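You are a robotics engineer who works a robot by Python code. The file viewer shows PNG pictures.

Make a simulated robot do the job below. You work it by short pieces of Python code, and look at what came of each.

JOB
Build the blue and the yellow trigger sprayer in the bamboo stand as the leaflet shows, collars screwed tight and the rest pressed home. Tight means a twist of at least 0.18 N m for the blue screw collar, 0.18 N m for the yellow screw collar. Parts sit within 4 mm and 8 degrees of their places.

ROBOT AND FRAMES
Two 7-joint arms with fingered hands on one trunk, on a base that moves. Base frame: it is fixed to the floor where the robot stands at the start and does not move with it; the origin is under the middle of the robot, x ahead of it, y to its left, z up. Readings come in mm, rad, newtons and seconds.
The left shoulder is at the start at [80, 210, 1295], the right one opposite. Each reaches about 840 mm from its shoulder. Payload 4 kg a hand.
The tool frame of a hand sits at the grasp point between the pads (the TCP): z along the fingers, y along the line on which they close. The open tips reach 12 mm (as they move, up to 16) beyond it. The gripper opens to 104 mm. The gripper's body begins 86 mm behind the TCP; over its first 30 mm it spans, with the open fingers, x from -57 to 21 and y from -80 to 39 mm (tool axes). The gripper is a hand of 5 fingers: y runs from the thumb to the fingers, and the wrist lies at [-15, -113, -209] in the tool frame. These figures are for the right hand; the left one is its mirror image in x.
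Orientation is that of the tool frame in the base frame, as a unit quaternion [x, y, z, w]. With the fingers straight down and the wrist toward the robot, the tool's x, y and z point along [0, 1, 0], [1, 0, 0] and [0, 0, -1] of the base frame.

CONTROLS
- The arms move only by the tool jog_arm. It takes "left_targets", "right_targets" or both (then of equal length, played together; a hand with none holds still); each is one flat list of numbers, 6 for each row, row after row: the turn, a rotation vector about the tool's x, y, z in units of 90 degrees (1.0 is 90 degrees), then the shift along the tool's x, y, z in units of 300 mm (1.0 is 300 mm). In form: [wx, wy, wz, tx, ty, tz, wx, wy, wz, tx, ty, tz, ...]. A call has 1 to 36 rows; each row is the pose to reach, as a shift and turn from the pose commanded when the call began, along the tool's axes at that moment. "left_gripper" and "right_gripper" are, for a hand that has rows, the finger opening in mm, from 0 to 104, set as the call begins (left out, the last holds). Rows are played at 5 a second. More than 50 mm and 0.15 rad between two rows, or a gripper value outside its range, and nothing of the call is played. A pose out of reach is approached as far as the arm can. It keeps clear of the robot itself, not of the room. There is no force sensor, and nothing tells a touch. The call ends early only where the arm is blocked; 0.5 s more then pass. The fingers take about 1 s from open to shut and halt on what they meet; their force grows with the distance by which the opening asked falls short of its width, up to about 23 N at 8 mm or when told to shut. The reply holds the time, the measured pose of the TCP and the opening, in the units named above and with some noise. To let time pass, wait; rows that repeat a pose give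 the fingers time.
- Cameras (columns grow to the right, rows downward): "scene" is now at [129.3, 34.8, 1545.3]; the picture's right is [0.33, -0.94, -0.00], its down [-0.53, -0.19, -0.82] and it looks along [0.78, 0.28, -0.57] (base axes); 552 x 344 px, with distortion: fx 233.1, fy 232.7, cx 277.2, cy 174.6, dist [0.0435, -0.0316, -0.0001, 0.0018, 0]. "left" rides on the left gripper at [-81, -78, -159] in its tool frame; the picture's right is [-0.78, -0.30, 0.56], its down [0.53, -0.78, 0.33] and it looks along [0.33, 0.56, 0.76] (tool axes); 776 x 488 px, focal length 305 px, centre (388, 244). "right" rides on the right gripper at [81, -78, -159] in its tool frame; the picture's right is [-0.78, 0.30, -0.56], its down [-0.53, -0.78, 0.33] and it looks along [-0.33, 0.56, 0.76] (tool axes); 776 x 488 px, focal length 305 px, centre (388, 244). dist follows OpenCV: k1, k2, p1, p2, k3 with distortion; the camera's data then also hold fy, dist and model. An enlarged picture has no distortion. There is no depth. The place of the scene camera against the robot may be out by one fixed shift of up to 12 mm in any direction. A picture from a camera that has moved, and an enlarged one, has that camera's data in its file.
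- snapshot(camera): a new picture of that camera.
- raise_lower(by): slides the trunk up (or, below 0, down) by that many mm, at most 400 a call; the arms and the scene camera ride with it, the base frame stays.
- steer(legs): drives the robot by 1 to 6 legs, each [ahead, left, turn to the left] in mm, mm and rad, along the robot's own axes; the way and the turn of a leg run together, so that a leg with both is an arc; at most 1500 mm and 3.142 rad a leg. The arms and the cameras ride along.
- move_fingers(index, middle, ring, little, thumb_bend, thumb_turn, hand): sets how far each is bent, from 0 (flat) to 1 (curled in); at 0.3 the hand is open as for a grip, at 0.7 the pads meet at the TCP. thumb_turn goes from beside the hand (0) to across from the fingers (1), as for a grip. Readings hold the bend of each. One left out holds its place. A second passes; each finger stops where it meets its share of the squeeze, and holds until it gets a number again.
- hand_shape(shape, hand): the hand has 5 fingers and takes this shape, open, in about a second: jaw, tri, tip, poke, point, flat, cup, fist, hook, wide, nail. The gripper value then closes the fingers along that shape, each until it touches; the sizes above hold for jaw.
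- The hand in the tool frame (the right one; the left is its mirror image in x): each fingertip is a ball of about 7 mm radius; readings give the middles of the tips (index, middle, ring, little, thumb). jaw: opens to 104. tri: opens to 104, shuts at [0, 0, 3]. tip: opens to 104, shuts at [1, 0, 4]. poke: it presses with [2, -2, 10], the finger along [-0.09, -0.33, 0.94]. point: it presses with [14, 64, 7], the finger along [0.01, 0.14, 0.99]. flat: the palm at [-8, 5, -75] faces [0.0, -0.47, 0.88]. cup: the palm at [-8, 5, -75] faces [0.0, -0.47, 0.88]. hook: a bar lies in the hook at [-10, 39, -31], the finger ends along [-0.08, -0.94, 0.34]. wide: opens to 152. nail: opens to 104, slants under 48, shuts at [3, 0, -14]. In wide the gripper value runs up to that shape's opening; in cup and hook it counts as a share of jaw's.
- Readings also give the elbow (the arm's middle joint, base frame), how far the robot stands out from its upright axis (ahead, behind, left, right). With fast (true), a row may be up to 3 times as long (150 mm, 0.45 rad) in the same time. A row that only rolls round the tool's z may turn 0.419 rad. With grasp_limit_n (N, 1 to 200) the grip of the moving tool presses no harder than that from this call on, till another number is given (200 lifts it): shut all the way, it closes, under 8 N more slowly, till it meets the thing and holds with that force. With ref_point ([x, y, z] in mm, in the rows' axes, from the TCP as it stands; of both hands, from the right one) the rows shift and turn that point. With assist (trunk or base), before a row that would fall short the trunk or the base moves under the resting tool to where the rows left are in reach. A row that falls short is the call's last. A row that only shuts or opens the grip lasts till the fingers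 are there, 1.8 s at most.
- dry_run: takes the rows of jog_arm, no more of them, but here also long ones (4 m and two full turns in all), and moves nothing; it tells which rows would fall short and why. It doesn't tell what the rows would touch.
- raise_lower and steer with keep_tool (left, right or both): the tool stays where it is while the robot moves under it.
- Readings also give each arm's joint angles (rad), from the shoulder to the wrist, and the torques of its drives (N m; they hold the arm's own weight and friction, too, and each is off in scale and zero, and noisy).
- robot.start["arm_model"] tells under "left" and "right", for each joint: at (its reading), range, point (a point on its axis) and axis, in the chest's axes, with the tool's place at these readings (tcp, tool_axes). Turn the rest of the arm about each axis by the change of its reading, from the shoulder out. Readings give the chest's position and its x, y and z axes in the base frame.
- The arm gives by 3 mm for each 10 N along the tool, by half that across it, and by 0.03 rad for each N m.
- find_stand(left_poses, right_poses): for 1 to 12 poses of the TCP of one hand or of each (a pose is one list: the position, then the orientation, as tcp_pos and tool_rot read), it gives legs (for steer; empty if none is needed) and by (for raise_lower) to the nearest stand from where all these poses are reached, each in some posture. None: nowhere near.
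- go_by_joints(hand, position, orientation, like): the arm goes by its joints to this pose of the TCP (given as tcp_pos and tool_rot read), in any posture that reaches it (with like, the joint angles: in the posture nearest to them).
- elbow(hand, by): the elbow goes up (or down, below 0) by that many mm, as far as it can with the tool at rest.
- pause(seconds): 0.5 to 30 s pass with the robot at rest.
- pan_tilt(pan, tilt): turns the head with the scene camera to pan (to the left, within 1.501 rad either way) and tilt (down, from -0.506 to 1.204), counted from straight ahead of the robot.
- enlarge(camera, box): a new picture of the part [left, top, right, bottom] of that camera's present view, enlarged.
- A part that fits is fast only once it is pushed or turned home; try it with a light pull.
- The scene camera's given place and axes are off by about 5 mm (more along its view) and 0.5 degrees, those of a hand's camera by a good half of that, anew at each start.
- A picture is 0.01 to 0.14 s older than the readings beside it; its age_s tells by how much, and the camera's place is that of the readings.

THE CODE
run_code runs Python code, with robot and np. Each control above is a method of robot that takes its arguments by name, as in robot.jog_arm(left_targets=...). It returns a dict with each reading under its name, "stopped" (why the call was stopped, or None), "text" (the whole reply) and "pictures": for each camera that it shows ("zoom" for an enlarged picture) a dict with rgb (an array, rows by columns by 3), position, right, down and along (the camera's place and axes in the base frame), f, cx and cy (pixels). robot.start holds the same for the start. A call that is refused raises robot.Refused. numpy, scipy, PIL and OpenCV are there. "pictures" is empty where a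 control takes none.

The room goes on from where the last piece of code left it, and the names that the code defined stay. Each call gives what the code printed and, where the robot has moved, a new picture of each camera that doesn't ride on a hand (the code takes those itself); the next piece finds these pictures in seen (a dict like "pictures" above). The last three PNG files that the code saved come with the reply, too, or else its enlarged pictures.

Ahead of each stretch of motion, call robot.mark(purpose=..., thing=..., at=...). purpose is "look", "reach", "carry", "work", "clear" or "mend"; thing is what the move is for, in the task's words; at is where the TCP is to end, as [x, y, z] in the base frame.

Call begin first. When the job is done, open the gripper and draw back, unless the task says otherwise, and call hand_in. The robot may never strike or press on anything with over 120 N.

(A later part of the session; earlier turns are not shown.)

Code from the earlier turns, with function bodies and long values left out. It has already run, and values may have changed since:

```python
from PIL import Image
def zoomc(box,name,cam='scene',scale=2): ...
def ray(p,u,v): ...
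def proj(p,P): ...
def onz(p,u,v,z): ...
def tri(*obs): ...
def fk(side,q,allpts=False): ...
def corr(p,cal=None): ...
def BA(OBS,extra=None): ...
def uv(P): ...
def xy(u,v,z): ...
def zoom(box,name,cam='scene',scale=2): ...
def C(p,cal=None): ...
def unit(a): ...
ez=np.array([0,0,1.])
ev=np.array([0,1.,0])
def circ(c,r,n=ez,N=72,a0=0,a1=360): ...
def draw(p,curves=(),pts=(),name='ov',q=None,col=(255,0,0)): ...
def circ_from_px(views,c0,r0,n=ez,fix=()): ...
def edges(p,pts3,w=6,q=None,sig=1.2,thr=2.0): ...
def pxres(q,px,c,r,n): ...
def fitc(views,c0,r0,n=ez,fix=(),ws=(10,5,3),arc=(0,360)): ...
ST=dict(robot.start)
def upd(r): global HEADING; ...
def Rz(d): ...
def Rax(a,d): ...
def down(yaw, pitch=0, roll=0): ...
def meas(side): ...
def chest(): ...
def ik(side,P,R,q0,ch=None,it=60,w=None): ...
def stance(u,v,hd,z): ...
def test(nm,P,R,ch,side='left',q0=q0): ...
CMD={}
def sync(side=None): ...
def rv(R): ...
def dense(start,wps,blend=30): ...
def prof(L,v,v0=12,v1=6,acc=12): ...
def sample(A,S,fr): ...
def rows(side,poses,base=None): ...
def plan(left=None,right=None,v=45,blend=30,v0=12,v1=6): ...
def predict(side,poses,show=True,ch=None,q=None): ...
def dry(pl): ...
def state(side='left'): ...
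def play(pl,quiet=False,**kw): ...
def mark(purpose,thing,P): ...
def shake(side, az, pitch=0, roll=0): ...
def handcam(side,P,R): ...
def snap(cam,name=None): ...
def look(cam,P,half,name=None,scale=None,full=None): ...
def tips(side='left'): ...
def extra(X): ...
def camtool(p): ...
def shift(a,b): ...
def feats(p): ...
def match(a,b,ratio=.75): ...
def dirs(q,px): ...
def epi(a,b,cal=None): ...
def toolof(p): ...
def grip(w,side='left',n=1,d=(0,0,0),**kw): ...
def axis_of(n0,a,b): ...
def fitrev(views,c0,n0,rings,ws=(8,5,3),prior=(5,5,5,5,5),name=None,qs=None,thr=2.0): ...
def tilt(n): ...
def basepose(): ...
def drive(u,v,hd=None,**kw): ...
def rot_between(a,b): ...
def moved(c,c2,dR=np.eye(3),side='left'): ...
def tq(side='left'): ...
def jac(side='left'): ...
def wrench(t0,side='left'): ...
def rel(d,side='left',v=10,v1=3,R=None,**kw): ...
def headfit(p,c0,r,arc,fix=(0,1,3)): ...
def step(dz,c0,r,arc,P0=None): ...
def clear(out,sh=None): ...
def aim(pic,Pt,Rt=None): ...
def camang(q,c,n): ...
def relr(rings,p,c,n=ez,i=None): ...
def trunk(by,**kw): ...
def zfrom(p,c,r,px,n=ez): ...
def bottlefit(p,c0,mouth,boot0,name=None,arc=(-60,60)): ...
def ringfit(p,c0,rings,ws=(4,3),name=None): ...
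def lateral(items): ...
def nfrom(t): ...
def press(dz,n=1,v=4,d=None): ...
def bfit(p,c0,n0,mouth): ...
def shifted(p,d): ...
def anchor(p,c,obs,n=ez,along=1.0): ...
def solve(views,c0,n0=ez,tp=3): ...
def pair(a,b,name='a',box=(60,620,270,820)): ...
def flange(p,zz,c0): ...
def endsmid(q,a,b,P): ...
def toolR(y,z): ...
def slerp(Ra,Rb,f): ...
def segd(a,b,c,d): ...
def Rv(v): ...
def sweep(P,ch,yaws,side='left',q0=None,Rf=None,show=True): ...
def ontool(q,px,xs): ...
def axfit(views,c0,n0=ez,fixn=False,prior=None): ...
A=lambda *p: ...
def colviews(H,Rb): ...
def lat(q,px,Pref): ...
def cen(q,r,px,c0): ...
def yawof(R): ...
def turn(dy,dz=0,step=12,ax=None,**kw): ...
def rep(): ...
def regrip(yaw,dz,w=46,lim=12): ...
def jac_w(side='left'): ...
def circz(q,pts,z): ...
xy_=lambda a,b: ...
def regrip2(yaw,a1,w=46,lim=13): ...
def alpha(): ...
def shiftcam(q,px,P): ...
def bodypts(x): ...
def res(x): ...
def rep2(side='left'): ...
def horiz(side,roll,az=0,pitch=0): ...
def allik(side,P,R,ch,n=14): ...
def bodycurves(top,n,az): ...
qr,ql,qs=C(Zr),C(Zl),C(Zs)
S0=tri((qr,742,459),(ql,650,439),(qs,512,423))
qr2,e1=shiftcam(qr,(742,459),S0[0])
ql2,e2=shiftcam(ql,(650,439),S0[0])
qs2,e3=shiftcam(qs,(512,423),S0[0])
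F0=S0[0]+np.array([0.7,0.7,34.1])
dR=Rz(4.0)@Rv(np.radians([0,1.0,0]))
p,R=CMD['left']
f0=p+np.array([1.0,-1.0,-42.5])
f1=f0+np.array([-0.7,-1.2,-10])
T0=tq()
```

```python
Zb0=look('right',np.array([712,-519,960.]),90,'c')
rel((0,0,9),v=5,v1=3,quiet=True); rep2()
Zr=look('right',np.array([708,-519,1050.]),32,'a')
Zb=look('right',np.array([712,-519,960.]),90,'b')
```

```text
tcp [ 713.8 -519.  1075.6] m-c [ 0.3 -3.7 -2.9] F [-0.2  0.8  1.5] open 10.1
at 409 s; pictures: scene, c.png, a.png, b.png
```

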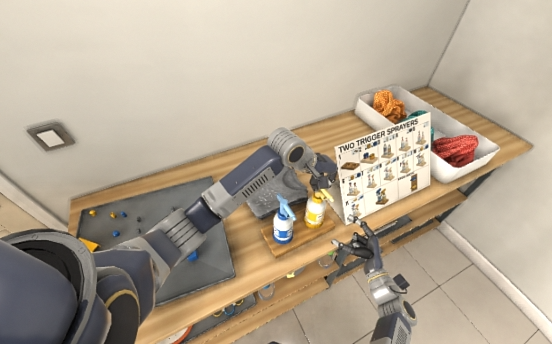

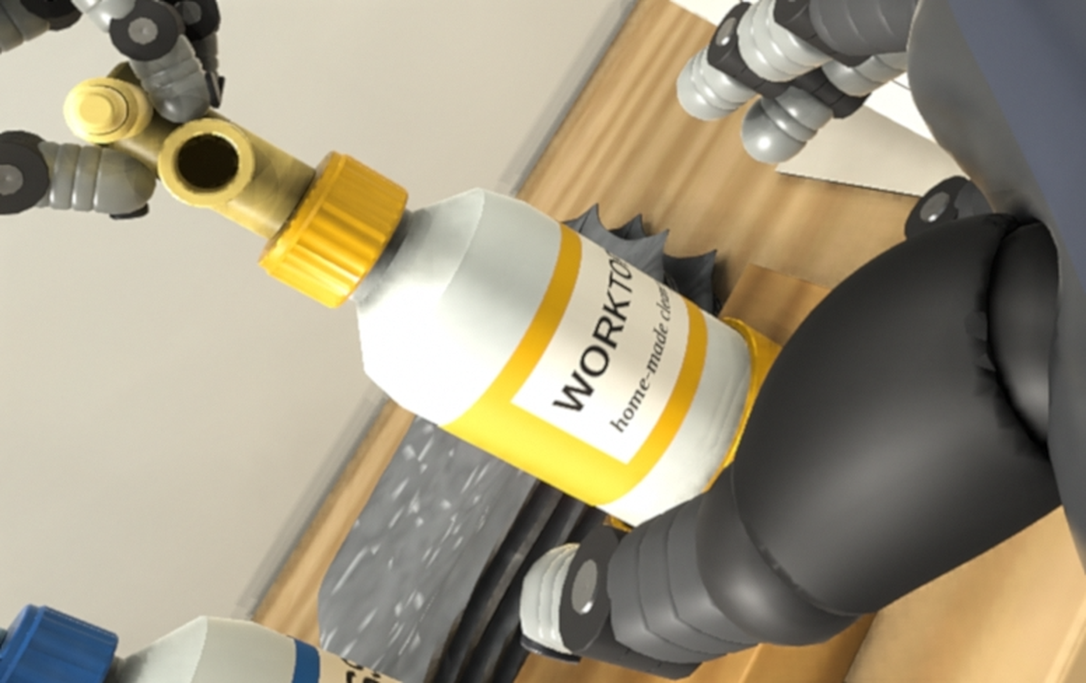

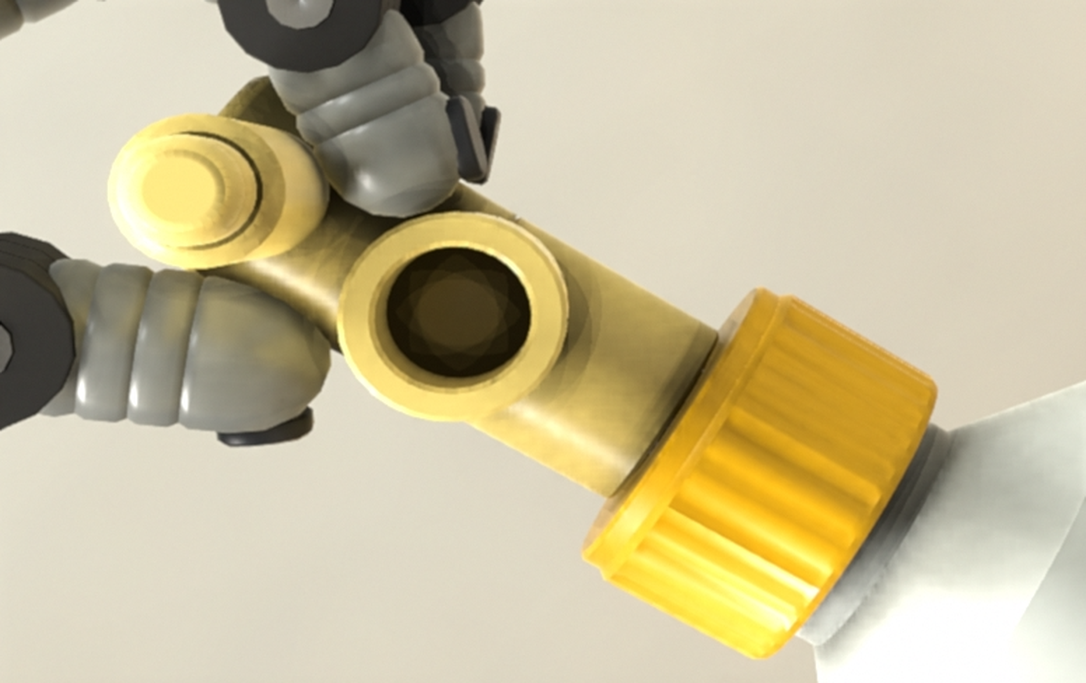

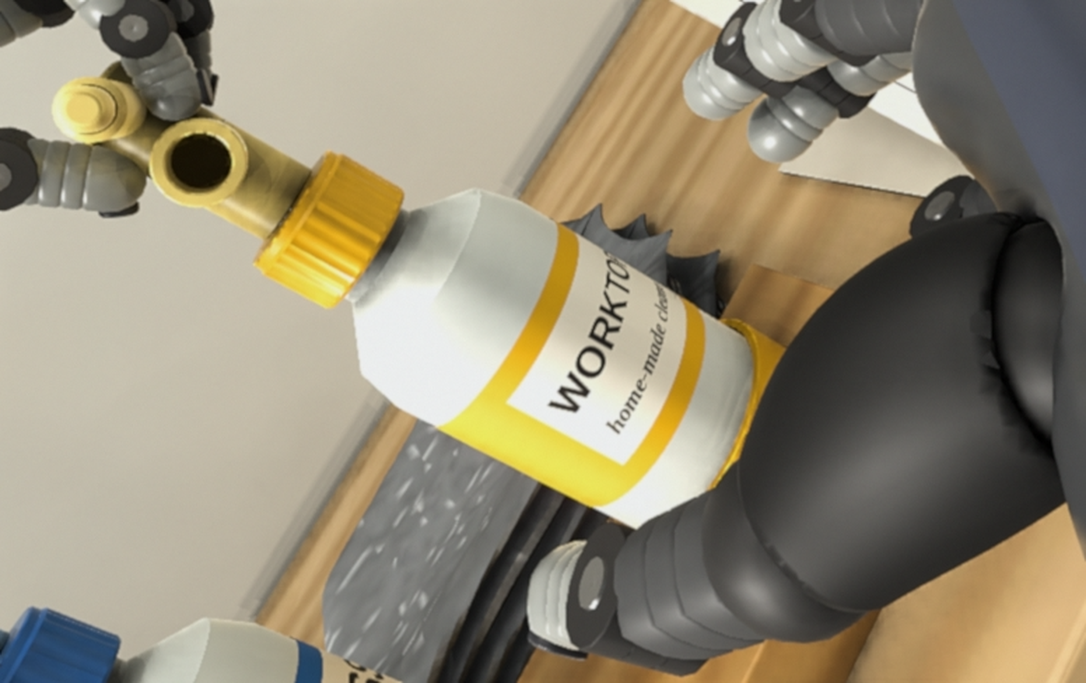

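```python
rel((0,0,-3),v=3,v1=3,quiet=True); rep2()
mark('clear','light yellow sprayer body',CMD['left'][0]+np.array([0,0,45]))
grip(38,n=1,quiet=True)
rel((0,5,45),v=20,v1=8)
Zs=look('scene',np.array([700,-455,1040.]),100,'a')
def dryrows(left=None,right=None):
    d={}
    if left: d['left']=left
    if right: d['right']=right
    if left and right:
        n=max(len(left),len(right)); d={'left':left+[left[-1]]*(n-len(left)),'right':right+[right[-1]]*(n-len(right))}
    dry(d)
RH=horiz('left',90,1.7)
def rtop(tiltdeg=25,az=1.7): return Rz(az)@Rax(ev,-tiltdeg)@down(90)
print(rtop())
for dz in (0,60,123):
    o=np.array([0,0,dz])
    print('---- trunk lower by',dz)
    for v_ in (-394,-519):
        L=[(np.array([760,-200,1130.])+o,down(-90)),(np.array([660,-250,1090.])+o,slerp(down(-90),RH,0.5)),(np.array([620,v_+40,1070.])+o,RH),(np.array([620,v_,1056.])+o,RH),(np.array([675,v_,1056.])+o,RH)]
        Rr_=[(np.array([620,-560,1150.])+o,slerp(CMD['right'][1],rtop(),0.5)),(np.array([690,v_,1150.])+o,rtop()),(np.array([713,v_,1078.])+o,rtop())]
        dryrows(L,Rr_)
```

```text
tcp [ 714.  -519.4 1074.6] m-c [ 0.5 -4.2 -0.9] F [ 0.   0.5 -0.4] open 10.1
t 412.6 left tcp [ 713.8 -513.5 1118.2] meas-cmd [ 0.4 -3.3 -2.3] rot [ 0.06 -0.31 -0.21] open 35.7 q [0.384, 0.84, -0.888, 1.494, 0.728, -1.333, -0.065] elb [ 687. -128. 1192.] chest z 1397.3
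[[-0.91 -0.03  0.42]
 [-0.03  1.    0.01]
 [-0.42  0.   -0.91]]
---- trunk lower by 0
5 rows; every row is in reach
left fingertips at the last pose, as now bent (base frame): [[734.0, -321.0, 1045.0], [734.0, -321.0, 1063.0], [669.0, -299.0, 1079.0], [663.0, -298.0, 1090.0], [724.0, -269.0, 1054.0]]
right fingertips at the last pose, as now bent (base frame): [[746.0, -239.0, 1072.0], [762.0, -237.0, 1079.0], [762.0, -293.0, 1140.0], [769.0, -293.0, 1150.0], [771.0, -335.0, 1076.0]]
5 rows; every row is in reach
left fingertips at the last pose, as now bent (base frame): [[752.0, -444.0, 1045.0], [752.0, -444.0, 1063.0], [687.0, -422.0, 1079.0], [681.0, -421.0, 1090.0], [742.0, -392.0, 1054.0]]
right fingertips at the last pose, as now bent (base frame): [[764.0, -363.0, 1071.0], [780.0, -360.0, 1079.0], [780.0, -417.0, 1140.0], [787.0, -417.0, 1150.0], [789.0, -459.0, 1076.0]]
---- trunk lower by 60
5 rows; left hand would fall short: row 2, 3, 4, 5 (row 2: the arm would meet the robot's body; short by 45.0 mm and 0.314 rad; another posture of the arm reaches the last pose; with assist the robot looks for a place from which the rows are in reach)
left fingertips at the last pose, as now bent (base frame): [[734.0, -321.0, 1105.0], [734.0, -321.0, 1123.0], [669.0, -299.0, 1139.0], [663.0, -298.0, 1150.0], [724.0, -269.0, 1114.0]]
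right fingertips at the last pose, as now bent (base frame): [[746.0, -239.0, 1132.0], [762.0, -237.0, 1139.0], [762.0, -293.0, 1200.0], [769.0, -293.0, 1210.0], [771.0, -335.0, 1136.0]]
5 rows; left hand would fall short: row 2, 3, 4, 5 (row 2: the arm would meet the robot's body; short by 45.0 mm and 0.314 rad; another posture of the arm reaches the last pose; with assist the robot looks for a place from which the rows are in reach)
left fingertips at the last pose, as now bent (base frame): [[752.0, -444.0, 1105.0], [752.0, -444.0, 1123.0], [687.0, -422.0, 1139.0], [681.0, -422.0, 1150.0], [742.0, -392.0, 1114.0]]
right fingertips at the last pose, as now bent (base frame): [[764.0, -363.0, 1131.0], [780.0, -360.0, 1139.0], [780.0, -417.0, 1200.0], [787.0, -417.0, 1210.0], [789.0, -459.0, 1136.0]]
---- trunk lower by 123
5 rows; left hand would fall short: row 2, 3, 4, 5 (row 2: the arm would meet the robot's body; short by 48.0 mm and 0.332 rad; another posture of the arm reaches the last pose; with assist the robot looks for a place from which the rows are in reach)
left fingertips at the last pose, as now bent (base frame): [[734.0, -321.0, 1168.0], [734.0, -321.0, 1186.0], [669.0, -299.0, 1202.0], [663.0, -298.0, 1213.0], [724.0, -269.0, 1177.0]]
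right fingertips at the last pose, as now bent (base frame): [[746.0, -239.0, 1195.0], [762.0, -237.0, 1202.0], [762.0, -293.0, 1263.0], [769.0, -293.0, 1273.0], [771.0, -335.0, 1199.0]]
5 rows; left hand would fall short: row 2, 3, 4, 5 (row 2: the arm would meet the robot's body; short by 48.0 mm and 0.332 rad; another posture of the arm reaches the last pose; with assist the robot looks for a place from which the rows are in reach)
left fingertips at the last pose, as now bent (base frame): [[752.0, -445.0, 1168.0], [752.0, -445.0, 1186.0], [687.0, -423.0, 1202.0], [681.0, -422.0, 1213.0], [742.0, -393.0, 1177.0]]
right fingertips at the last pose, as now bent (base frame): [[764.0, -363.0, 1194.0], [780.0, -360.0, 1202.0], [780.0, -417.0, 1263.0], [787.0, -417.0, 1273.0], [789.0, -459.0, 1199.0]]
at 413 s; pictures: scene, a.png
```

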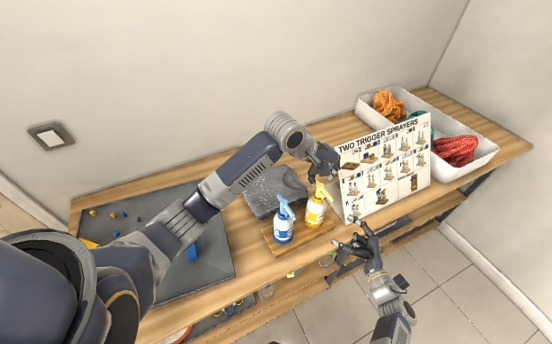

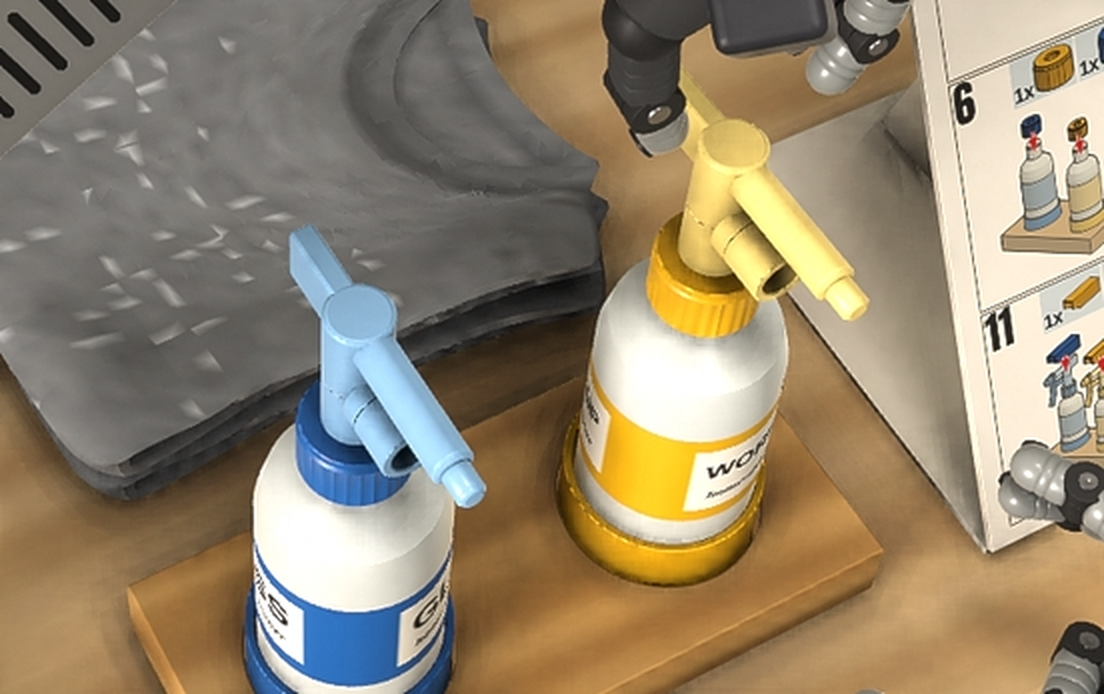

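```python
def handsph(side,P,R,w=15):
    h=w/2
    S=[(8.5,h+7,4,8),(-8.5,h+7,4,8),(0,-h-7,3,8.5),(9,h+12,-13,9),(-9,h+12,-13,9),(9,h+19,-38,10),(-9,h+19,-38,10),(9,33,-62,11),(-9,33,-62,11),(0,22,-85,19),
       (-25,23,-37,9),(-25,-2,-41,9),(-40,18,-45,9),(-40,-4,-50,9),(-38,18,-70,15),(0,-h-18,-20,11),(0,-h-26,-38,12),(3,-50,-58,16),(3,-50,-85,24),
       (-18,0,-108,38),(-18,-40,-118,40),(-16,-70,-155,45),(-15,-113,-209,62),(81,-78,-167,32),(45,-85,-175,18)]
    S=np.array(S,float)
    if side=='left': S[:,0]*=-1
    return np.c_[P+S[:,:3]@R.T,S[:,3]]
def armsph(side,P,R,w,q,ch=None):
    q,e,pts=ik(side,P,R,q,ch)
    A_=[np.r_[pts[3]+(pts[5]-pts[3])*t,50] for t in (0,.25,.5,.75)]+[np.r_[pts[1]+(pts[3]-pts[1])*t,58] for t in (.5,.75)]
    return np.vstack([handsph(side,P,R,w),A_]),q,e
def sprayer(c,az=181.7,extra=0):
    f=np.array([np.cos(np.radians(az)),np.sin(np.radians(az)),0]); c=np.array([c[0],c[1],0.]); S=[]
    for z in np.arange(880,985,15): S.append(np.r_[c+ez*z,32])
    S.append(np.r_[c+ez*1021,21])
    for z in np.arange(1036,1080,8): S.append(np.r_[c+ez*z,10.5])
    for d in np.arange(-32,57,5): S.append(np.r_[c+ez*1079+f*d,7])
    for d in (15,23): S.append(np.r_[c+ez*1056+f*d,10])
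    if extra>=1: S.append(np.r_[c+ez*1056+f*40,7])
    if extra>=2:
        for z in np.arange(1015,1082,6): S.append(np.r_[c+ez*z+f*(54+max(0,1040-z)*0.4),9])
    if extra>=3: S.append(np.r_[c+ez*1079+f*62,12])
    return np.array(S)
LEAF=np.array([[658+0.56*(z-856),v,z,4] for z in np.arange(856,1123,12) for v in (-633,-660,-700,-750)])
def gap(A_,B_):
    D=np.linalg.norm(A_[:,None,:3]-B_[None,:,:3],axis=2)-A_[:,None,3]-B_[None,:,3]
    i,j=np.unravel_index(np.argmin(D),D.shape); return round(D[i,j]),int(i),int(j)
def checkplan(pl,wl=15,wr=15,env=None,last=0):
    qs_={s:np.array(ST[s+'_joint angles']) for s in ('left','right')}
    n=len(next(iter(pl.values()))); out=[]
    for i in range(n-last):
        SS={}
        for s,w_ in (('left',wl),('right',wr)):
            P,R=pl[s][i] if s in pl else CMD[s]
            SS[s],qs_[s],e=armsph(s,P,R,w_,qs_[s])
        row=[gap(SS['left'],SS['right'])]+[gap(SS[s],env) if s in pl else (999,) for s in ('left','right')]
        out.append(row)
    for k,nm in enumerate(('arm-arm','left-env','right-env')):
        i=int(np.argmin([o[k][0] for o in out])); print(nm,out[i][k],'row',i,'of',n)
    print({s:qs_[s].round(2) for s in qs_})
qs=C(Zs)
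hB=onz(qs,359,313,1085.7); hY=onz(qs,736,146,1085.7); print(hB,hY)
for nm,h,px in (('B',hB,(470,492)),('Y',hY,(853,307))):
    d=onz(qs,*px,1079.2)-h; print(nm,d,np.degrees(np.arctan2(d[1],d[0]))%360)
ENV=np.vstack([sprayer(hB+np.array([3,0,0])),sprayer(hY+np.array([3,0,0])),LEAF])
pY=np.array([1066,132,887.]); Rpk=down(15)
Ppk=np.array([pY[0],pY[1],886.])
RT_=rtop(25); GY=np.array([714.5,-518.5,1076.2]); PrY=GY-RT_@np.array([-1.5,1.2,3.5])
p,Rc=CMD['left']; pr,Rrc=CMD['right']
WL=[(np.array([770,-400,1150.]),slerp(Rc,Rpk,0.1)),(np.array([930,-120,1060.]),slerp(Rc,Rpk,0.6)),(Ppk+np.array([-15,-20,80]),Rpk),(Ppk+np.array([-1,2,36]),Rpk)]
WR=[(np.array([590,-550,1040.]),slerp(Rrc,RT_,0.2)),(np.array([600,-545,1130.]),slerp(Rrc,RT_,0.65)),(PrY-75*RT_[:,2],RT_),(PrY-36*RT_[:,2],RT_)]
pl=plan(left=WL,right=WR,v=42); checkplan(pl,34,38,ENV); dry(pl)
dry({'left':[(Ppk+np.array([0,0,36]),Rpk),(Ppk,Rpk)]})
```

```text
[ 708.13 -393.76 1085.7 ] [ 711.68 -518.16 1085.7 ]
B [-59.03  -2.45  -6.5 ] 182.37263775812883
Y [-58.39  -1.42  -6.5 ] 181.39067454397983
arm-arm (149, 0, 0) row 0 of 26
left-env (26, 0, 47) row 0 of 26
right-env (20, 0, 59) row 25 of 26
{'left': array([ 1.28,  0.84, -0.47,  0.53,  0.35, -0.69,  0.  ]), 'right': array([-0.24,  0.97,  0.05,  0.87,  0.75, -1.83, -2.12])}
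26 rows; every row is in reach
left fingertips at the last pose, as now bent (base frame): [[1063.0, 286.0, 918.0], [1056.0, 302.0, 918.0], [1019.0, 304.0, 978.0], [1013.0, 313.0, 984.0], [1011.0, 273.0, 919.0]]
right fingertips at the last pose, as now bent (base frame): [[748.0, -366.0, 1105.0], [763.0, -364.0, 1112.0], [763.0, -421.0, 1174.0], [771.0, -420.0, 1184.0], [773.0, -463.0, 1110.0]]
2 rows; every row is in reach
left fingertips at the last pose, as now bent (base frame): [[1064.0, 284.0, 882.0], [1057.0, 300.0, 882.0], [1021.0, 302.0, 942.0], [1014.0, 311.0, 948.0], [1012.0, 271.0, 883.0]]
at 413 s; pictures: scene
```

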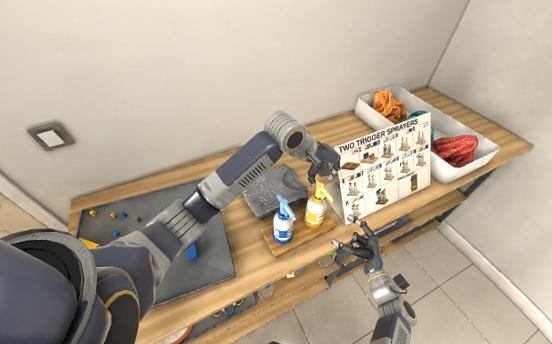

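```python
mark('reach','yellow piston',Ppk)
play(pl,left_gripper=30,right_gripper=38)
Zl=look('left',pY-ez*10,24,'a')
Zr=look('right',np.array([700,-519,1065.]),55,'b')
```

```text
t 418.7 left tcp [1064.3  132.1  920.3] meas-cmd [-0.7 -1.9 -1.7] rot [ 0.    0.   -0.04] open 28.9 q [1.286, 0.82, -0.452, 0.567, 0.337, -0.696, -0.002] elb [ 659.   48. 1179.] chest z 1398.0
t 418.7 right tcp [ 694.3 -518.1 1111. ] meas-cmd [-2.2  2.1 -0.4] rot [ 0.26 -0.05 -0.07] open 38.0 q [-0.168, 0.941, -0.101, 0.915, 0.878, -1.805, -2.065] elb [ 372. -490. 1207.] chest z 1398.0
at 419 s; pictures: scene, a.png, b.png
```

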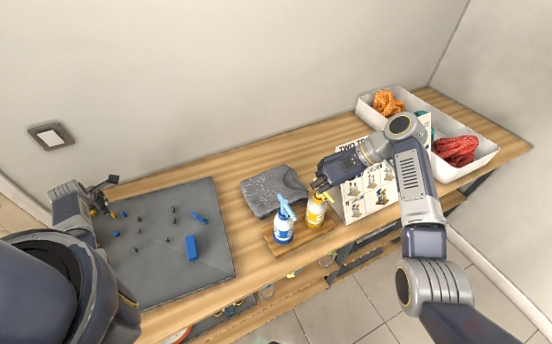

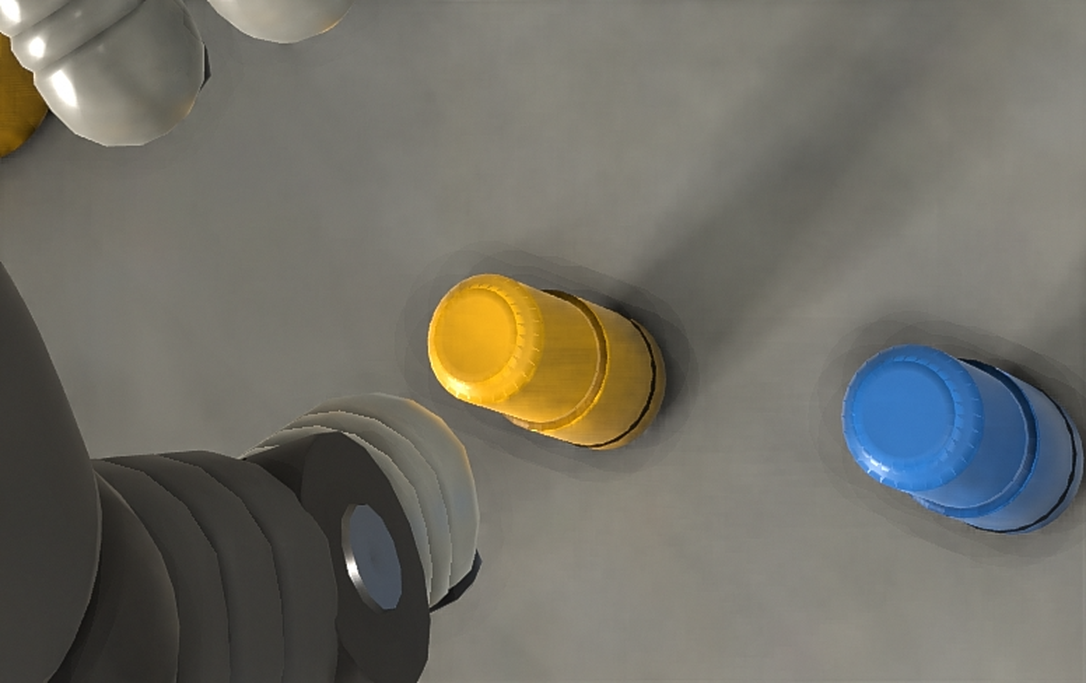

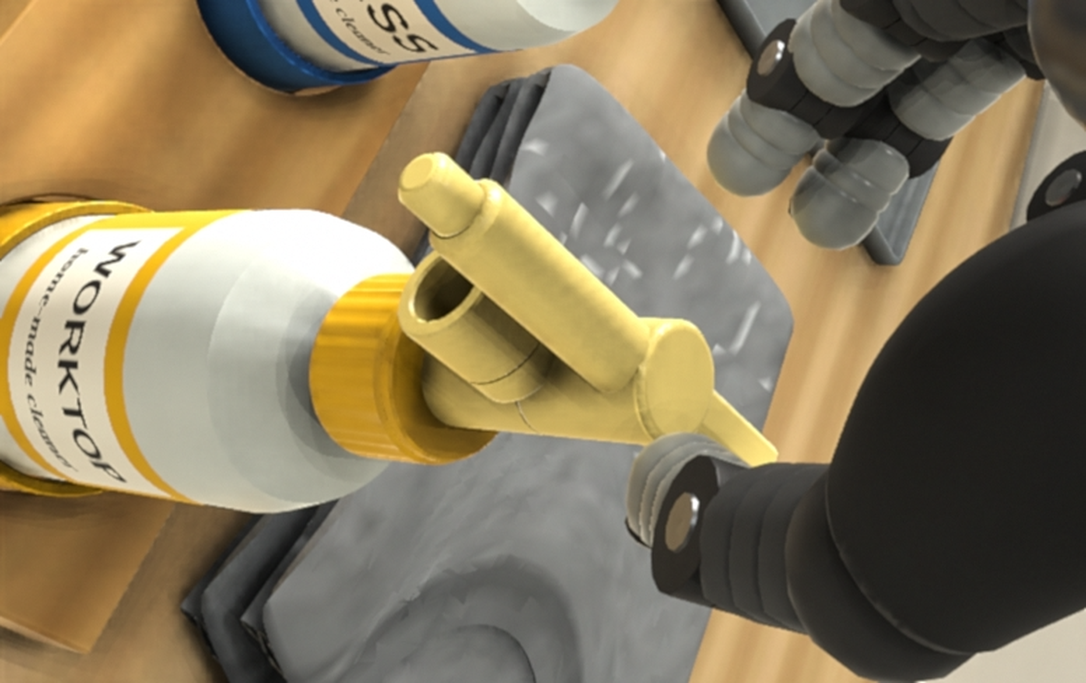

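```python
ql,qr=C(Zl),C(Zr)
b_=circz(ql,[(666,385),(658,420),(635,440),(600,449),(660,352),(640,322)],864.2); print('foot',b_)
def ringat(q,pts,c):
    """height at which the ring's centre comes over c"""
    best=min(((np.linalg.norm(circz(q,pts,z)[0][:2]-c[:2]),z) for z in np.arange(862,925,0.25)))
    return circz(q,pts,best[1]),best[0]
print('oring',ringat(ql,[(656,380),(645,415),(600,445),(635,322),(652,348)],b_[0]))
print('step',ringat(ql,[(608,355),(595,405),(555,432),(515,423),(555,291),(595,315)],b_[0]))
print('topouter',ringat(ql,[(428,345),(445,297),(490,274),(530,297),(542,335),(528,380),(485,404),(445,388)],b_[0]))
print('topface',ringat(ql,[(438,340),(452,302),(482,289),(510,305),(517,335),(505,365),(475,380),(447,367)],b_[0]))
b2=circz(ql,[(1083,465),(1070,505),(1040,527),(1005,533),(1075,425)],864.2); print('blue foot',b2)
print('blue top',ringat(ql,[(843,412),(862,365),(915,345),(965,367),(983,415),(965,465),(915,490),(862,468)],b2[0]))
print('stem top',circz(qr,[(645,385),(655,340),(680,320),(706,340),(714,380),(703,420),(660,432)],1086))
print('peg',onz(qr,421,172,1079.5),'mouth',onz(qr,437,288,1056.4))
print(toolof(Zl)[0],toolof(Zr)[0])
```

```text
foot (array([1064.66,  132.6 ,  864.2 ]), np.float64(6.1669420519768705))
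oring ((array([1064.73,  132.51,  866.75]), np.float64(6.235144057568628)), np.float64(0.1090706278206575))
step ((array([1064.58,  132.64,  876.  ]), np.float64(6.1599437967763695)), np.float64(0.08906488440544891))
topouter ((array([1064.66,  132.66,  887.25]), np.float64(5.491559639205671)), np.float64(0.062415706572570256))
topface ((array([1064.77,  132.52,  888.75]), np.float64(3.829771345946372)), np.float64(0.13324476923823578))
blue foot (array([1050.84,   97.44,  864.2 ]), np.float64(6.105292106077055))
blue top ((array([1050.87,   97.41,  887.25]), np.float64(5.488808690348999)), np.float64(0.048251215046675795))
stem top (array([ 711.9 , -518.11, 1086.  ]), np.float64(9.370865941595582))
peg [ 652.31 -519.98 1079.5 ] mouth [ 681.87 -520.2  1056.4 ]
[1065.89  133.75  921.26] [ 694.17 -517.15 1112.04]
at 419 s; pictures: none, as the robot has not moved
```

```python
pY=np.array([1064.7,132.6,888.8]); pB=np.array([1050.85,97.4,888.8])
P,R=aim(Zl,pY-ez*4.5-Rpk@np.array([0.8,2.2,3.7]),Rpk); print(P-CMD['left'][0])
GY=np.array([712.,-518.2,1076.3])
Pr,Rr=aim(Zr,GY-RT_@np.array([-1.5,1.0,3.5]),RT_); print(Pr-CMD['right'][0])
play(plan(left=[(P+ez*20,R),(P,R)],right=[(Pr-18*Rr[:,2],Rr),(Pr,Rr)],v=11,blend=8,v1=4))
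Zl0=look('left',pY-ez*10,24,'c')
grip(0,side='right',n=1,grasp_limit_n=16)
grip(0,n=1,grasp_limit_n=8)
for s in ('left','right'):
    pm,Rm=meas(s); print((Rm.T@(tips(s)-pm).T).T[[0,1,4]])
Zl=look('left',pY-ez*10,24,'a')
Zr=look('right',np.array([690,-519,1062.]),45,'b')
```

```text
[ -3.11  -2.49 -33.26]
[ 15.02  -2.14 -33.2 ]
t 420.0 left tcp [1063.5  127.7  887.6] meas-cmd [ 1.6 -3.8 -1.1] rot [ 0.   0.  -0.2] open 28.9 q [1.248, 0.829, -0.438, 0.428, 0.363, -0.578, -0.033] elb [ 665.   42. 1183.] chest z 1398.0
t 420.0 right tcp [ 712.2 -520.2 1077.4] meas-cmd [ 0.7  2.2 -0.8] rot [ 0.24 -0.07  0.05] open 38.0 q [-0.185, 0.963, -0.11, 0.763, 0.867, -1.705, -2.154] elb [ 378. -491. 1211.] chest z 1398.0
t 421.5 right tcp [ 712.1 -520.1 1077.4] meas-cmd [ 0.6  2.2 -0.8] rot [ 0.26 -0.05 -0.07] open 13.5 q [-0.185, 0.962, -0.11, 0.763, 0.866, -1.705, -2.152] elb [ 378. -491. 1211.] chest z 1398.0
t 423.2 left tcp [1063.6  128.   887.8] meas-cmd [ 1.7 -3.5 -0.9] rot [ 0.    0.   -0.04] open 4.2 q [1.246, 0.831, -0.438, 0.424, 0.363, -0.574, -0.031] elb [ 667.   43. 1184.] chest z 1398.0
[[ -8.2   6.6   4.4]
 [  8.5   8.2   2.4]
 [ -0.7 -11.    3.5]]
[[  8.8  10.3   3.9]
 [ -8.6  12.9   4.5]
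 [  0.6 -14.7   4. ]]
at 423 s; pictures: scene, c.png, a.png, b.png
```

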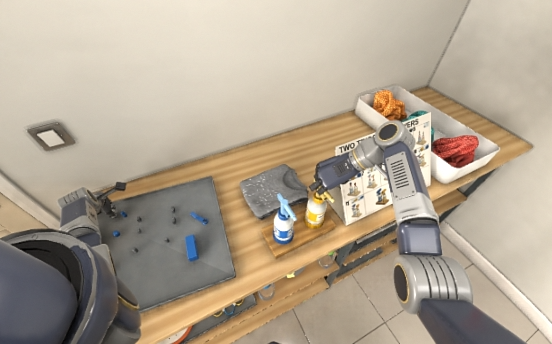

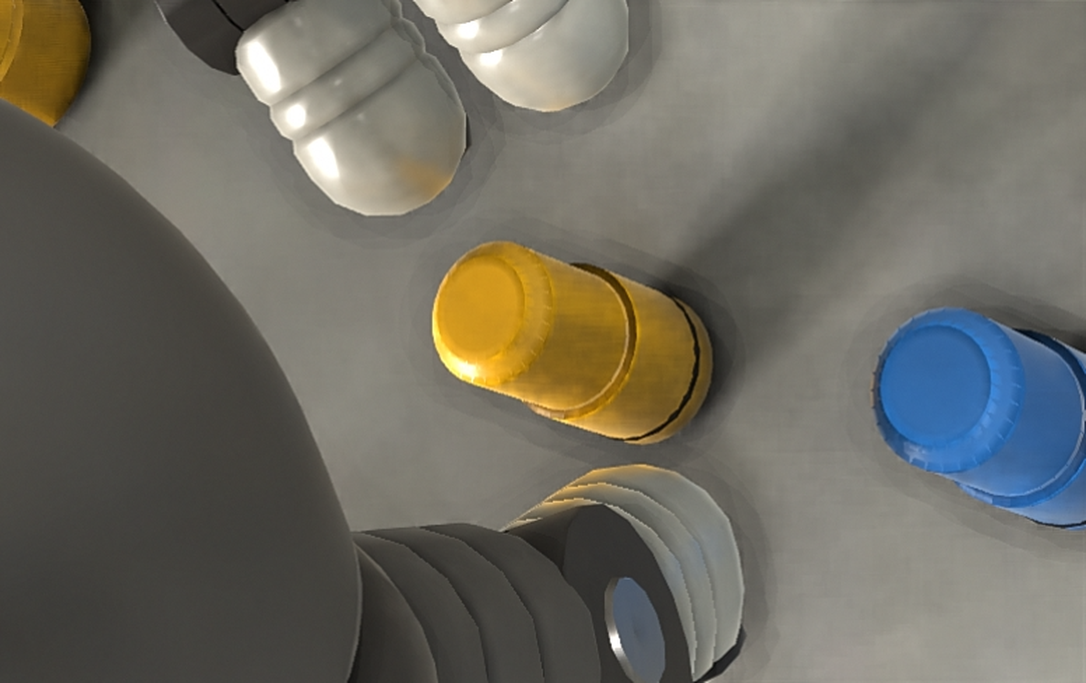

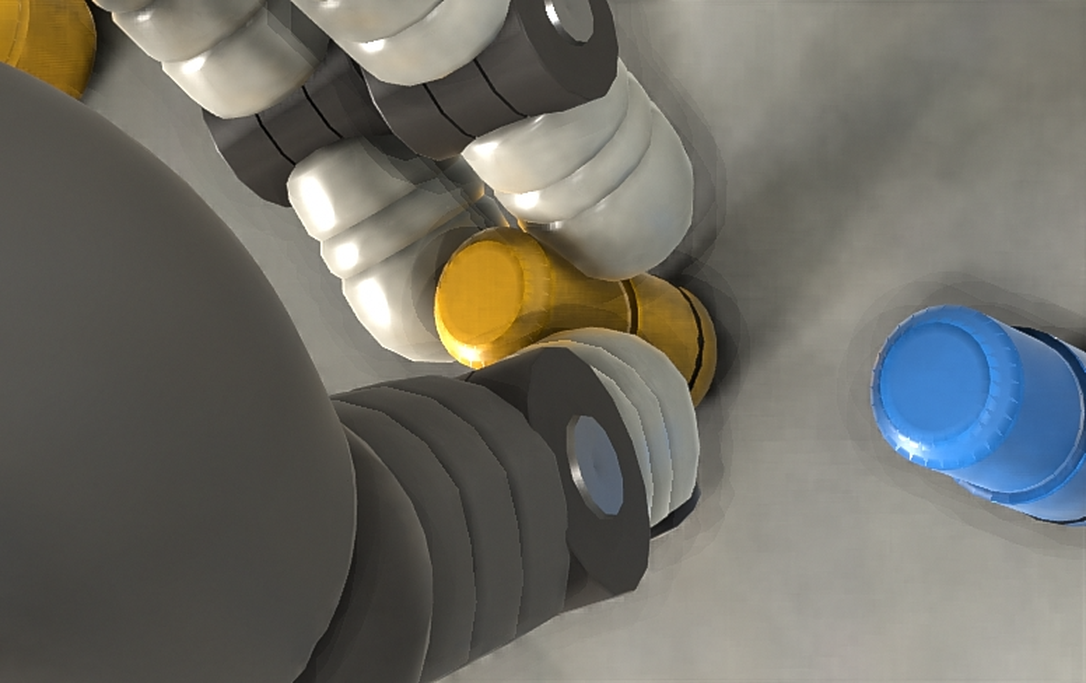

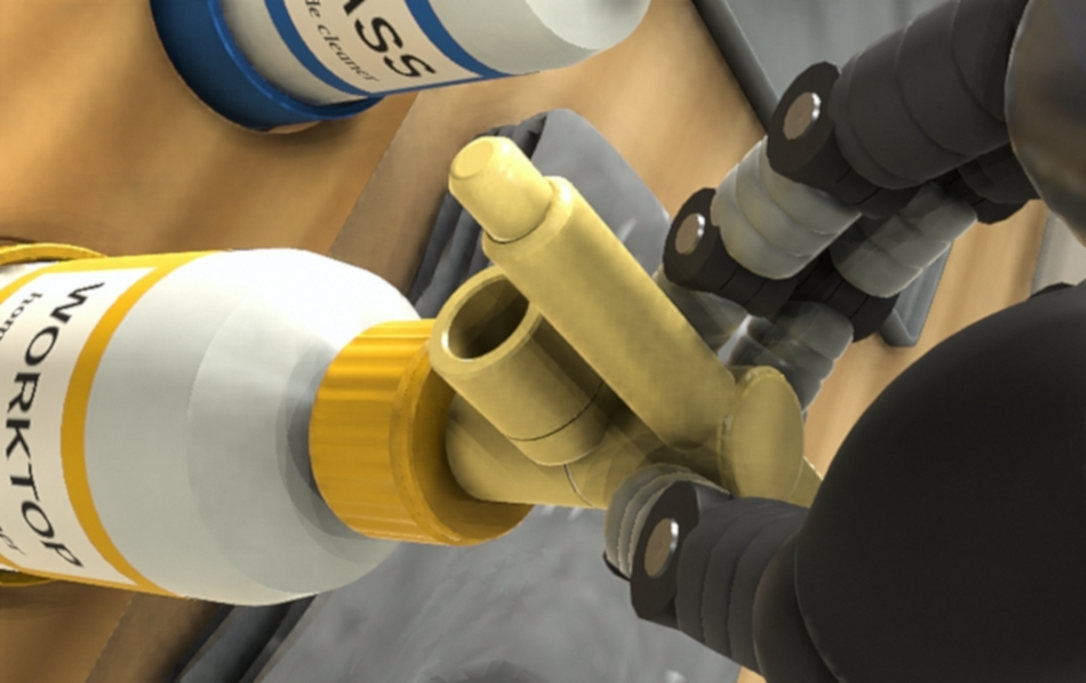

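```python
qr=C(Zr)
Zs=look('scene',np.array([690,-519,1062.]),45,'a'); qs=C(Zs)
print('mouth',onz(qr,486,318,1056.4),'peg',onz(qr,473,163,1079.5),'top',onz(qr,768,436,1086))
MY=onz(qr,486,318,1056.4)
RH=horiz('left',90,1.7); fz=RH[:,2]
def carry_to(Ppre,RH,via_u=612):
    p,Rc=CMD['left']
    Rm1=down(-55); Rm2=slerp(down(-80),RH,0.45); Rm3=slerp(down(-88),RH,0.85)
    W=[(p+ez*55,Rc),(np.array([p[0]*0.55+700*0.45,p[1]*0.55-230*0.45,1020.]),slerp(Rc,Rm1,0.5)),(np.array([690,-235,1075.]),Rm1),(np.array([via_u+12,-315,1066.]),Rm2),(np.array([via_u,-380,1059.]),Rm3)]
    if Ppre[1]<-450: W.append((np.array([via_u,Ppre[1]+25,Ppre[2]]),RH))
    else: W[-1]=(np.array([via_u+4,Ppre[1]+15,Ppre[2]+2]),Rm3)
    return W+[(Ppre,RH)]
Ppre=MY-RH@np.array([0.8,2.5,25.2+11])+np.array([0,3,1])
WL=carry_to(Ppre,RH)
ENV=np.vstack([sprayer(hB+np.array([3,0,0])),sprayer([712,-518.2]),LEAF])
pl=plan(left=WL,v=40,v0=6); checkplan(pl,5,13,ENV); dry(pl)
o=predict('left',WL)
```

```text
mouth [ 683.99 -519.16 1056.4 ] peg [ 652.82 -520.7  1079.5 ] top [ 712.54 -519.03 1086.  ]
arm-arm (37, 1, 3) row 33 of 34
left-env (1, 1, 65) row 33 of 34
right-env (999,) row 0 of 34
{'left': array([ 1.48, -0.96, -1.11,  1.16, -0.49,  0.69, -2.06]), 'right': array([-0.18,  0.98, -0.11,  0.73,  0.86, -1.69, -2.17])}
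34 rows; every row is in reach
left fingertips at the last pose, as now bent (base frame): [[721.0, -424.0, 1046.0], [721.0, -426.0, 1062.0], [656.0, -423.0, 1079.0], [650.0, -423.0, 1090.0], [717.0, -408.0, 1053.0]]
  0 err 0 [ 1.31  0.8  -0.46  0.67  0.31 -0.78  0.03] elb [ 656.   51. 1177.] wr [ 949.  117. 1153.]
  1 err 0 [ 1.54  0.28 -0.61  1.71  0.45 -1.35 -0.44] elb [ 525.   -4. 1105.] wr [ 798.   22. 1229.]
  2 err 0 [ 1.35 -0.3  -0.89  2.31  0.18 -1.62 -0.67] elb [ 391. -100. 1115.] wr [ 637. -133. 1284.]
  3 err 0 [ 0.74 -0.88 -0.85  2.24 -0.49 -0.63 -1.09] elb [ 246.  -33. 1217.] wr [ 487. -211. 1231.]
  4 err 0 [ 0.43 -0.57 -0.98  1.74 -1.94 -0.69  0.16] elb [ 329.   16. 1152.] wr [ 409. -273. 1122.]
  5 err 0 [ 1.25 -0.35 -1.94  1.23 -2.04 -0.96  0.25] elb [ 391.  -85. 1113.] wr [ 400. -383. 1072.]
  6 err 0 [ 1.47 -0.4  -2.    1.16 -2.15 -0.84  0.3 ] elb [ 387. -114. 1119.] wr [ 435. -408. 1072.]
at 423 s; pictures: scene, a.png
```

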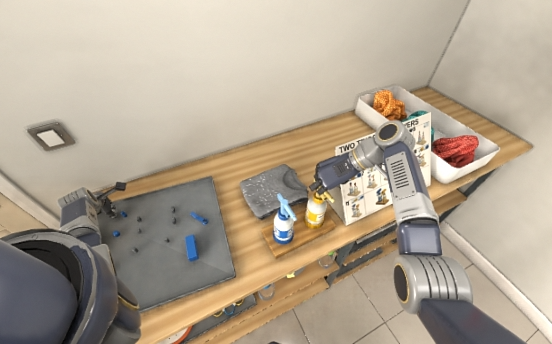

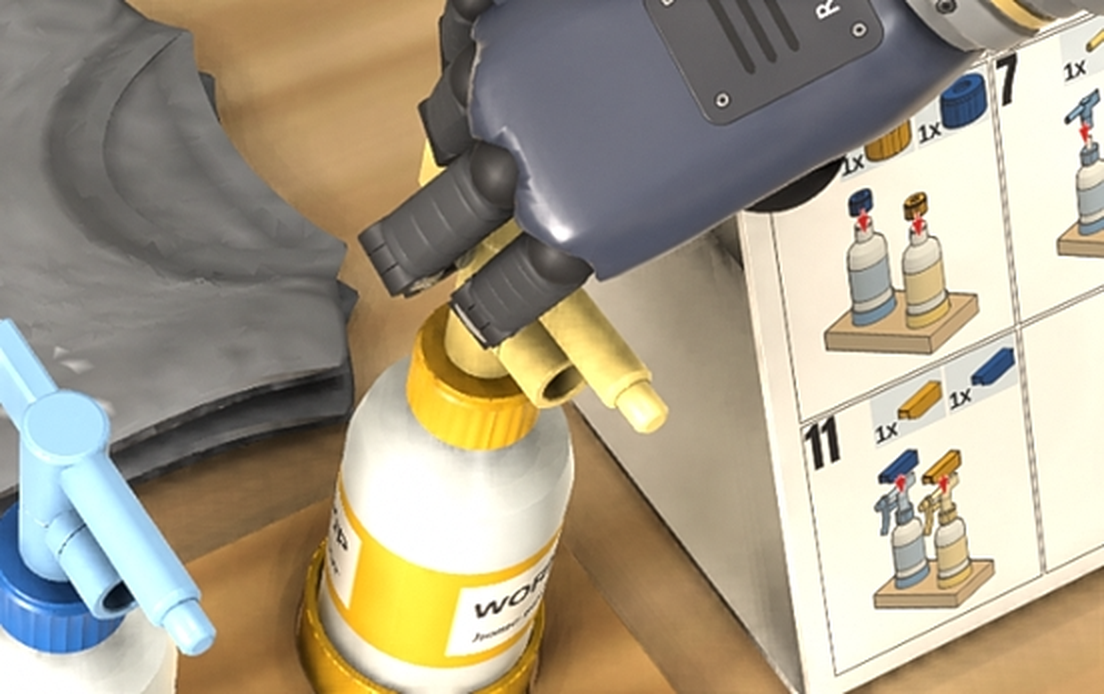

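```python
import inspect
print(Ppre, MY)
print(meas('left'), meas('right'))
print(RH)
```

```text
[ 647.73 -514.73 1056.6 ] [ 683.99 -519.16 1056.4 ]
(array([1063.62,  128.  ,  887.8 ]), array([[-0.26,  0.97,  0.  ],
       [ 0.97,  0.26,  0.  ],
       [ 0.  ,  0.  , -1.  ]])) (array([ 711.97, -520.13, 1077.5 ]), array([[-0.91, -0.03,  0.42],
       [-0.02,  1.  ,  0.02],
       [-0.42,  0.  , -0.91]]))
[[-0.    0.03  1.  ]
 [ 0.   -1.    0.03]
 [ 1.    0.    0.  ]]
at 423 s; pictures: none, as the robot has not moved
```

```python
fs=snap('scene'); Image.fromarray(fs['rgb']).resize((1104,688)).save('a.png')
fl=snap('left'); Image.fromarray(fl['rgb']).save('b.png')
fr=snap('right'); Image.fromarray(fr['rgb']).save('c.png')
print(len(pl['left'])); print([np.round(p[0]) for p in pl['left']][::3])
print(dry(pl))
```

```text
34
[array([1062.,  132.,  895.]), array([1044.,  114.,  952.]), array([964.,  34., 990.]), array([ 883.,  -47., 1024.]), array([ 799., -129., 1046.]), array([ 715., -210., 1068.]), array([ 668., -262., 1072.]), array([ 639., -297., 1068.]), array([ 620., -334., 1064.]), array([ 613., -373., 1060.]), array([ 614., -477., 1057.]), array([ 648., -515., 1057.])]
34 rows; every row is in reach
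left fingertips at the last pose, as now bent (base frame): [[721.0, -424.0, 1046.0], [721.0, -426.0, 1062.0], [656.0, -423.0, 1079.0], [650.0, -423.0, 1090.0], [717.0, -408.0, 1053.0]]
None
at 423 s; pictures: scene, a.png, b.png, c.png
```

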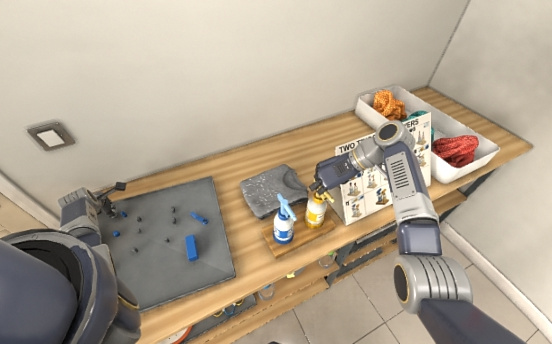

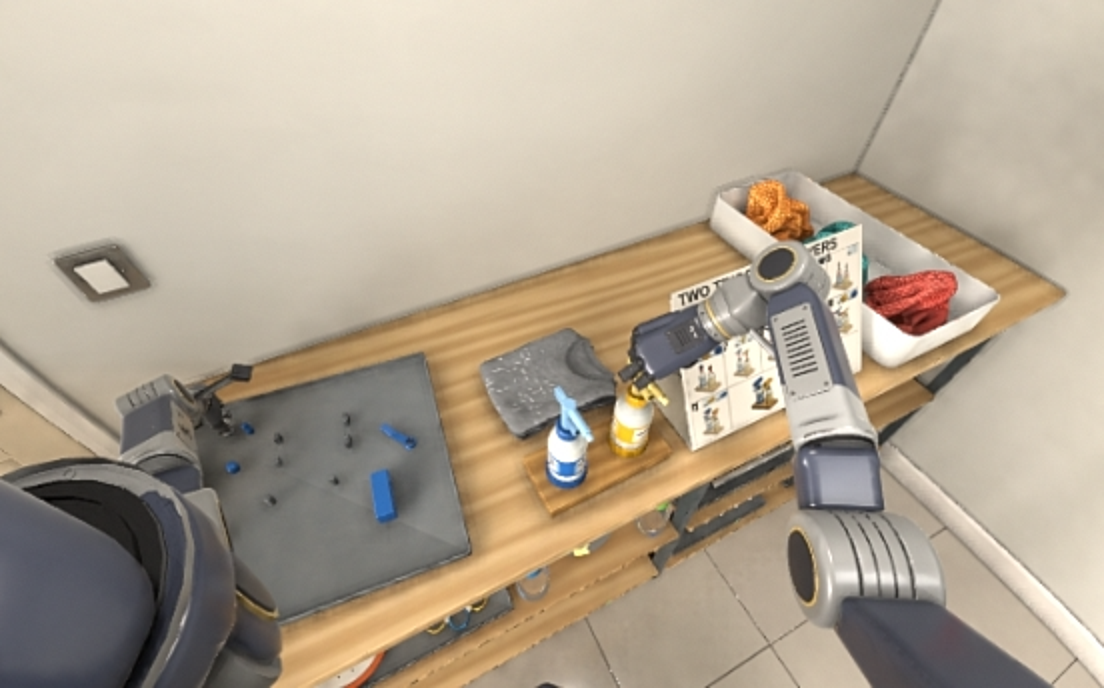

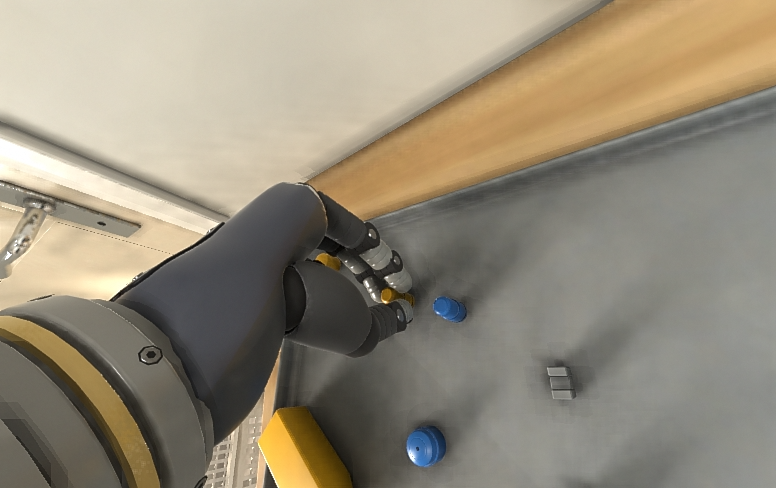

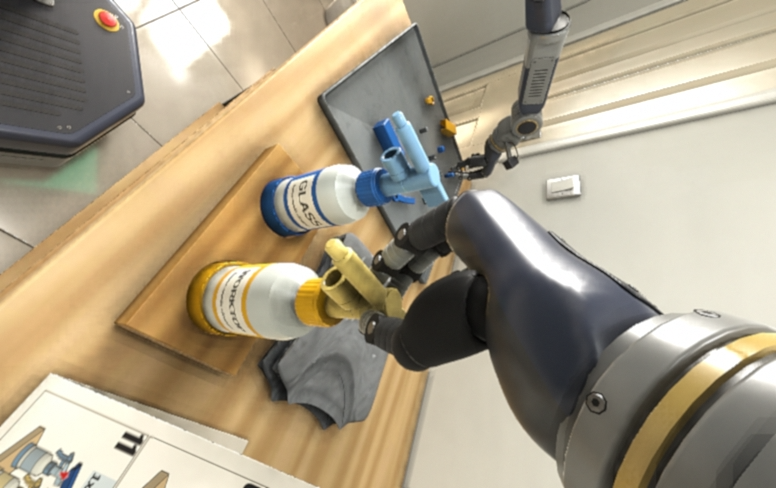

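```python
mark('carry','yellow piston',Ppre)
r=play(pl)
print(r['stopped'])
fl=snap('left'); Image.fromarray(fl['rgb']).save('b.png')
fr=snap('right'); Image.fromarray(fr['rgb']).save('c.png')
Zs=look('scene',MY+np.array([-10,0,5]),55,'a')
```

```text
t 432.4 left tcp [ 648.3 -518.1 1053.3] meas-cmd [ 0.6 -3.4 -3.3] rot [-0.09 -0.08 -0.18] open 2.7 q [-0.272, 0.351, -0.965, 1.152, -1.335, -1.316, 0.215] elb [ 540. -131. 1110.] chest z 1396.8
None
at 433 s; pictures: scene, b.png, c.png, a.png
```

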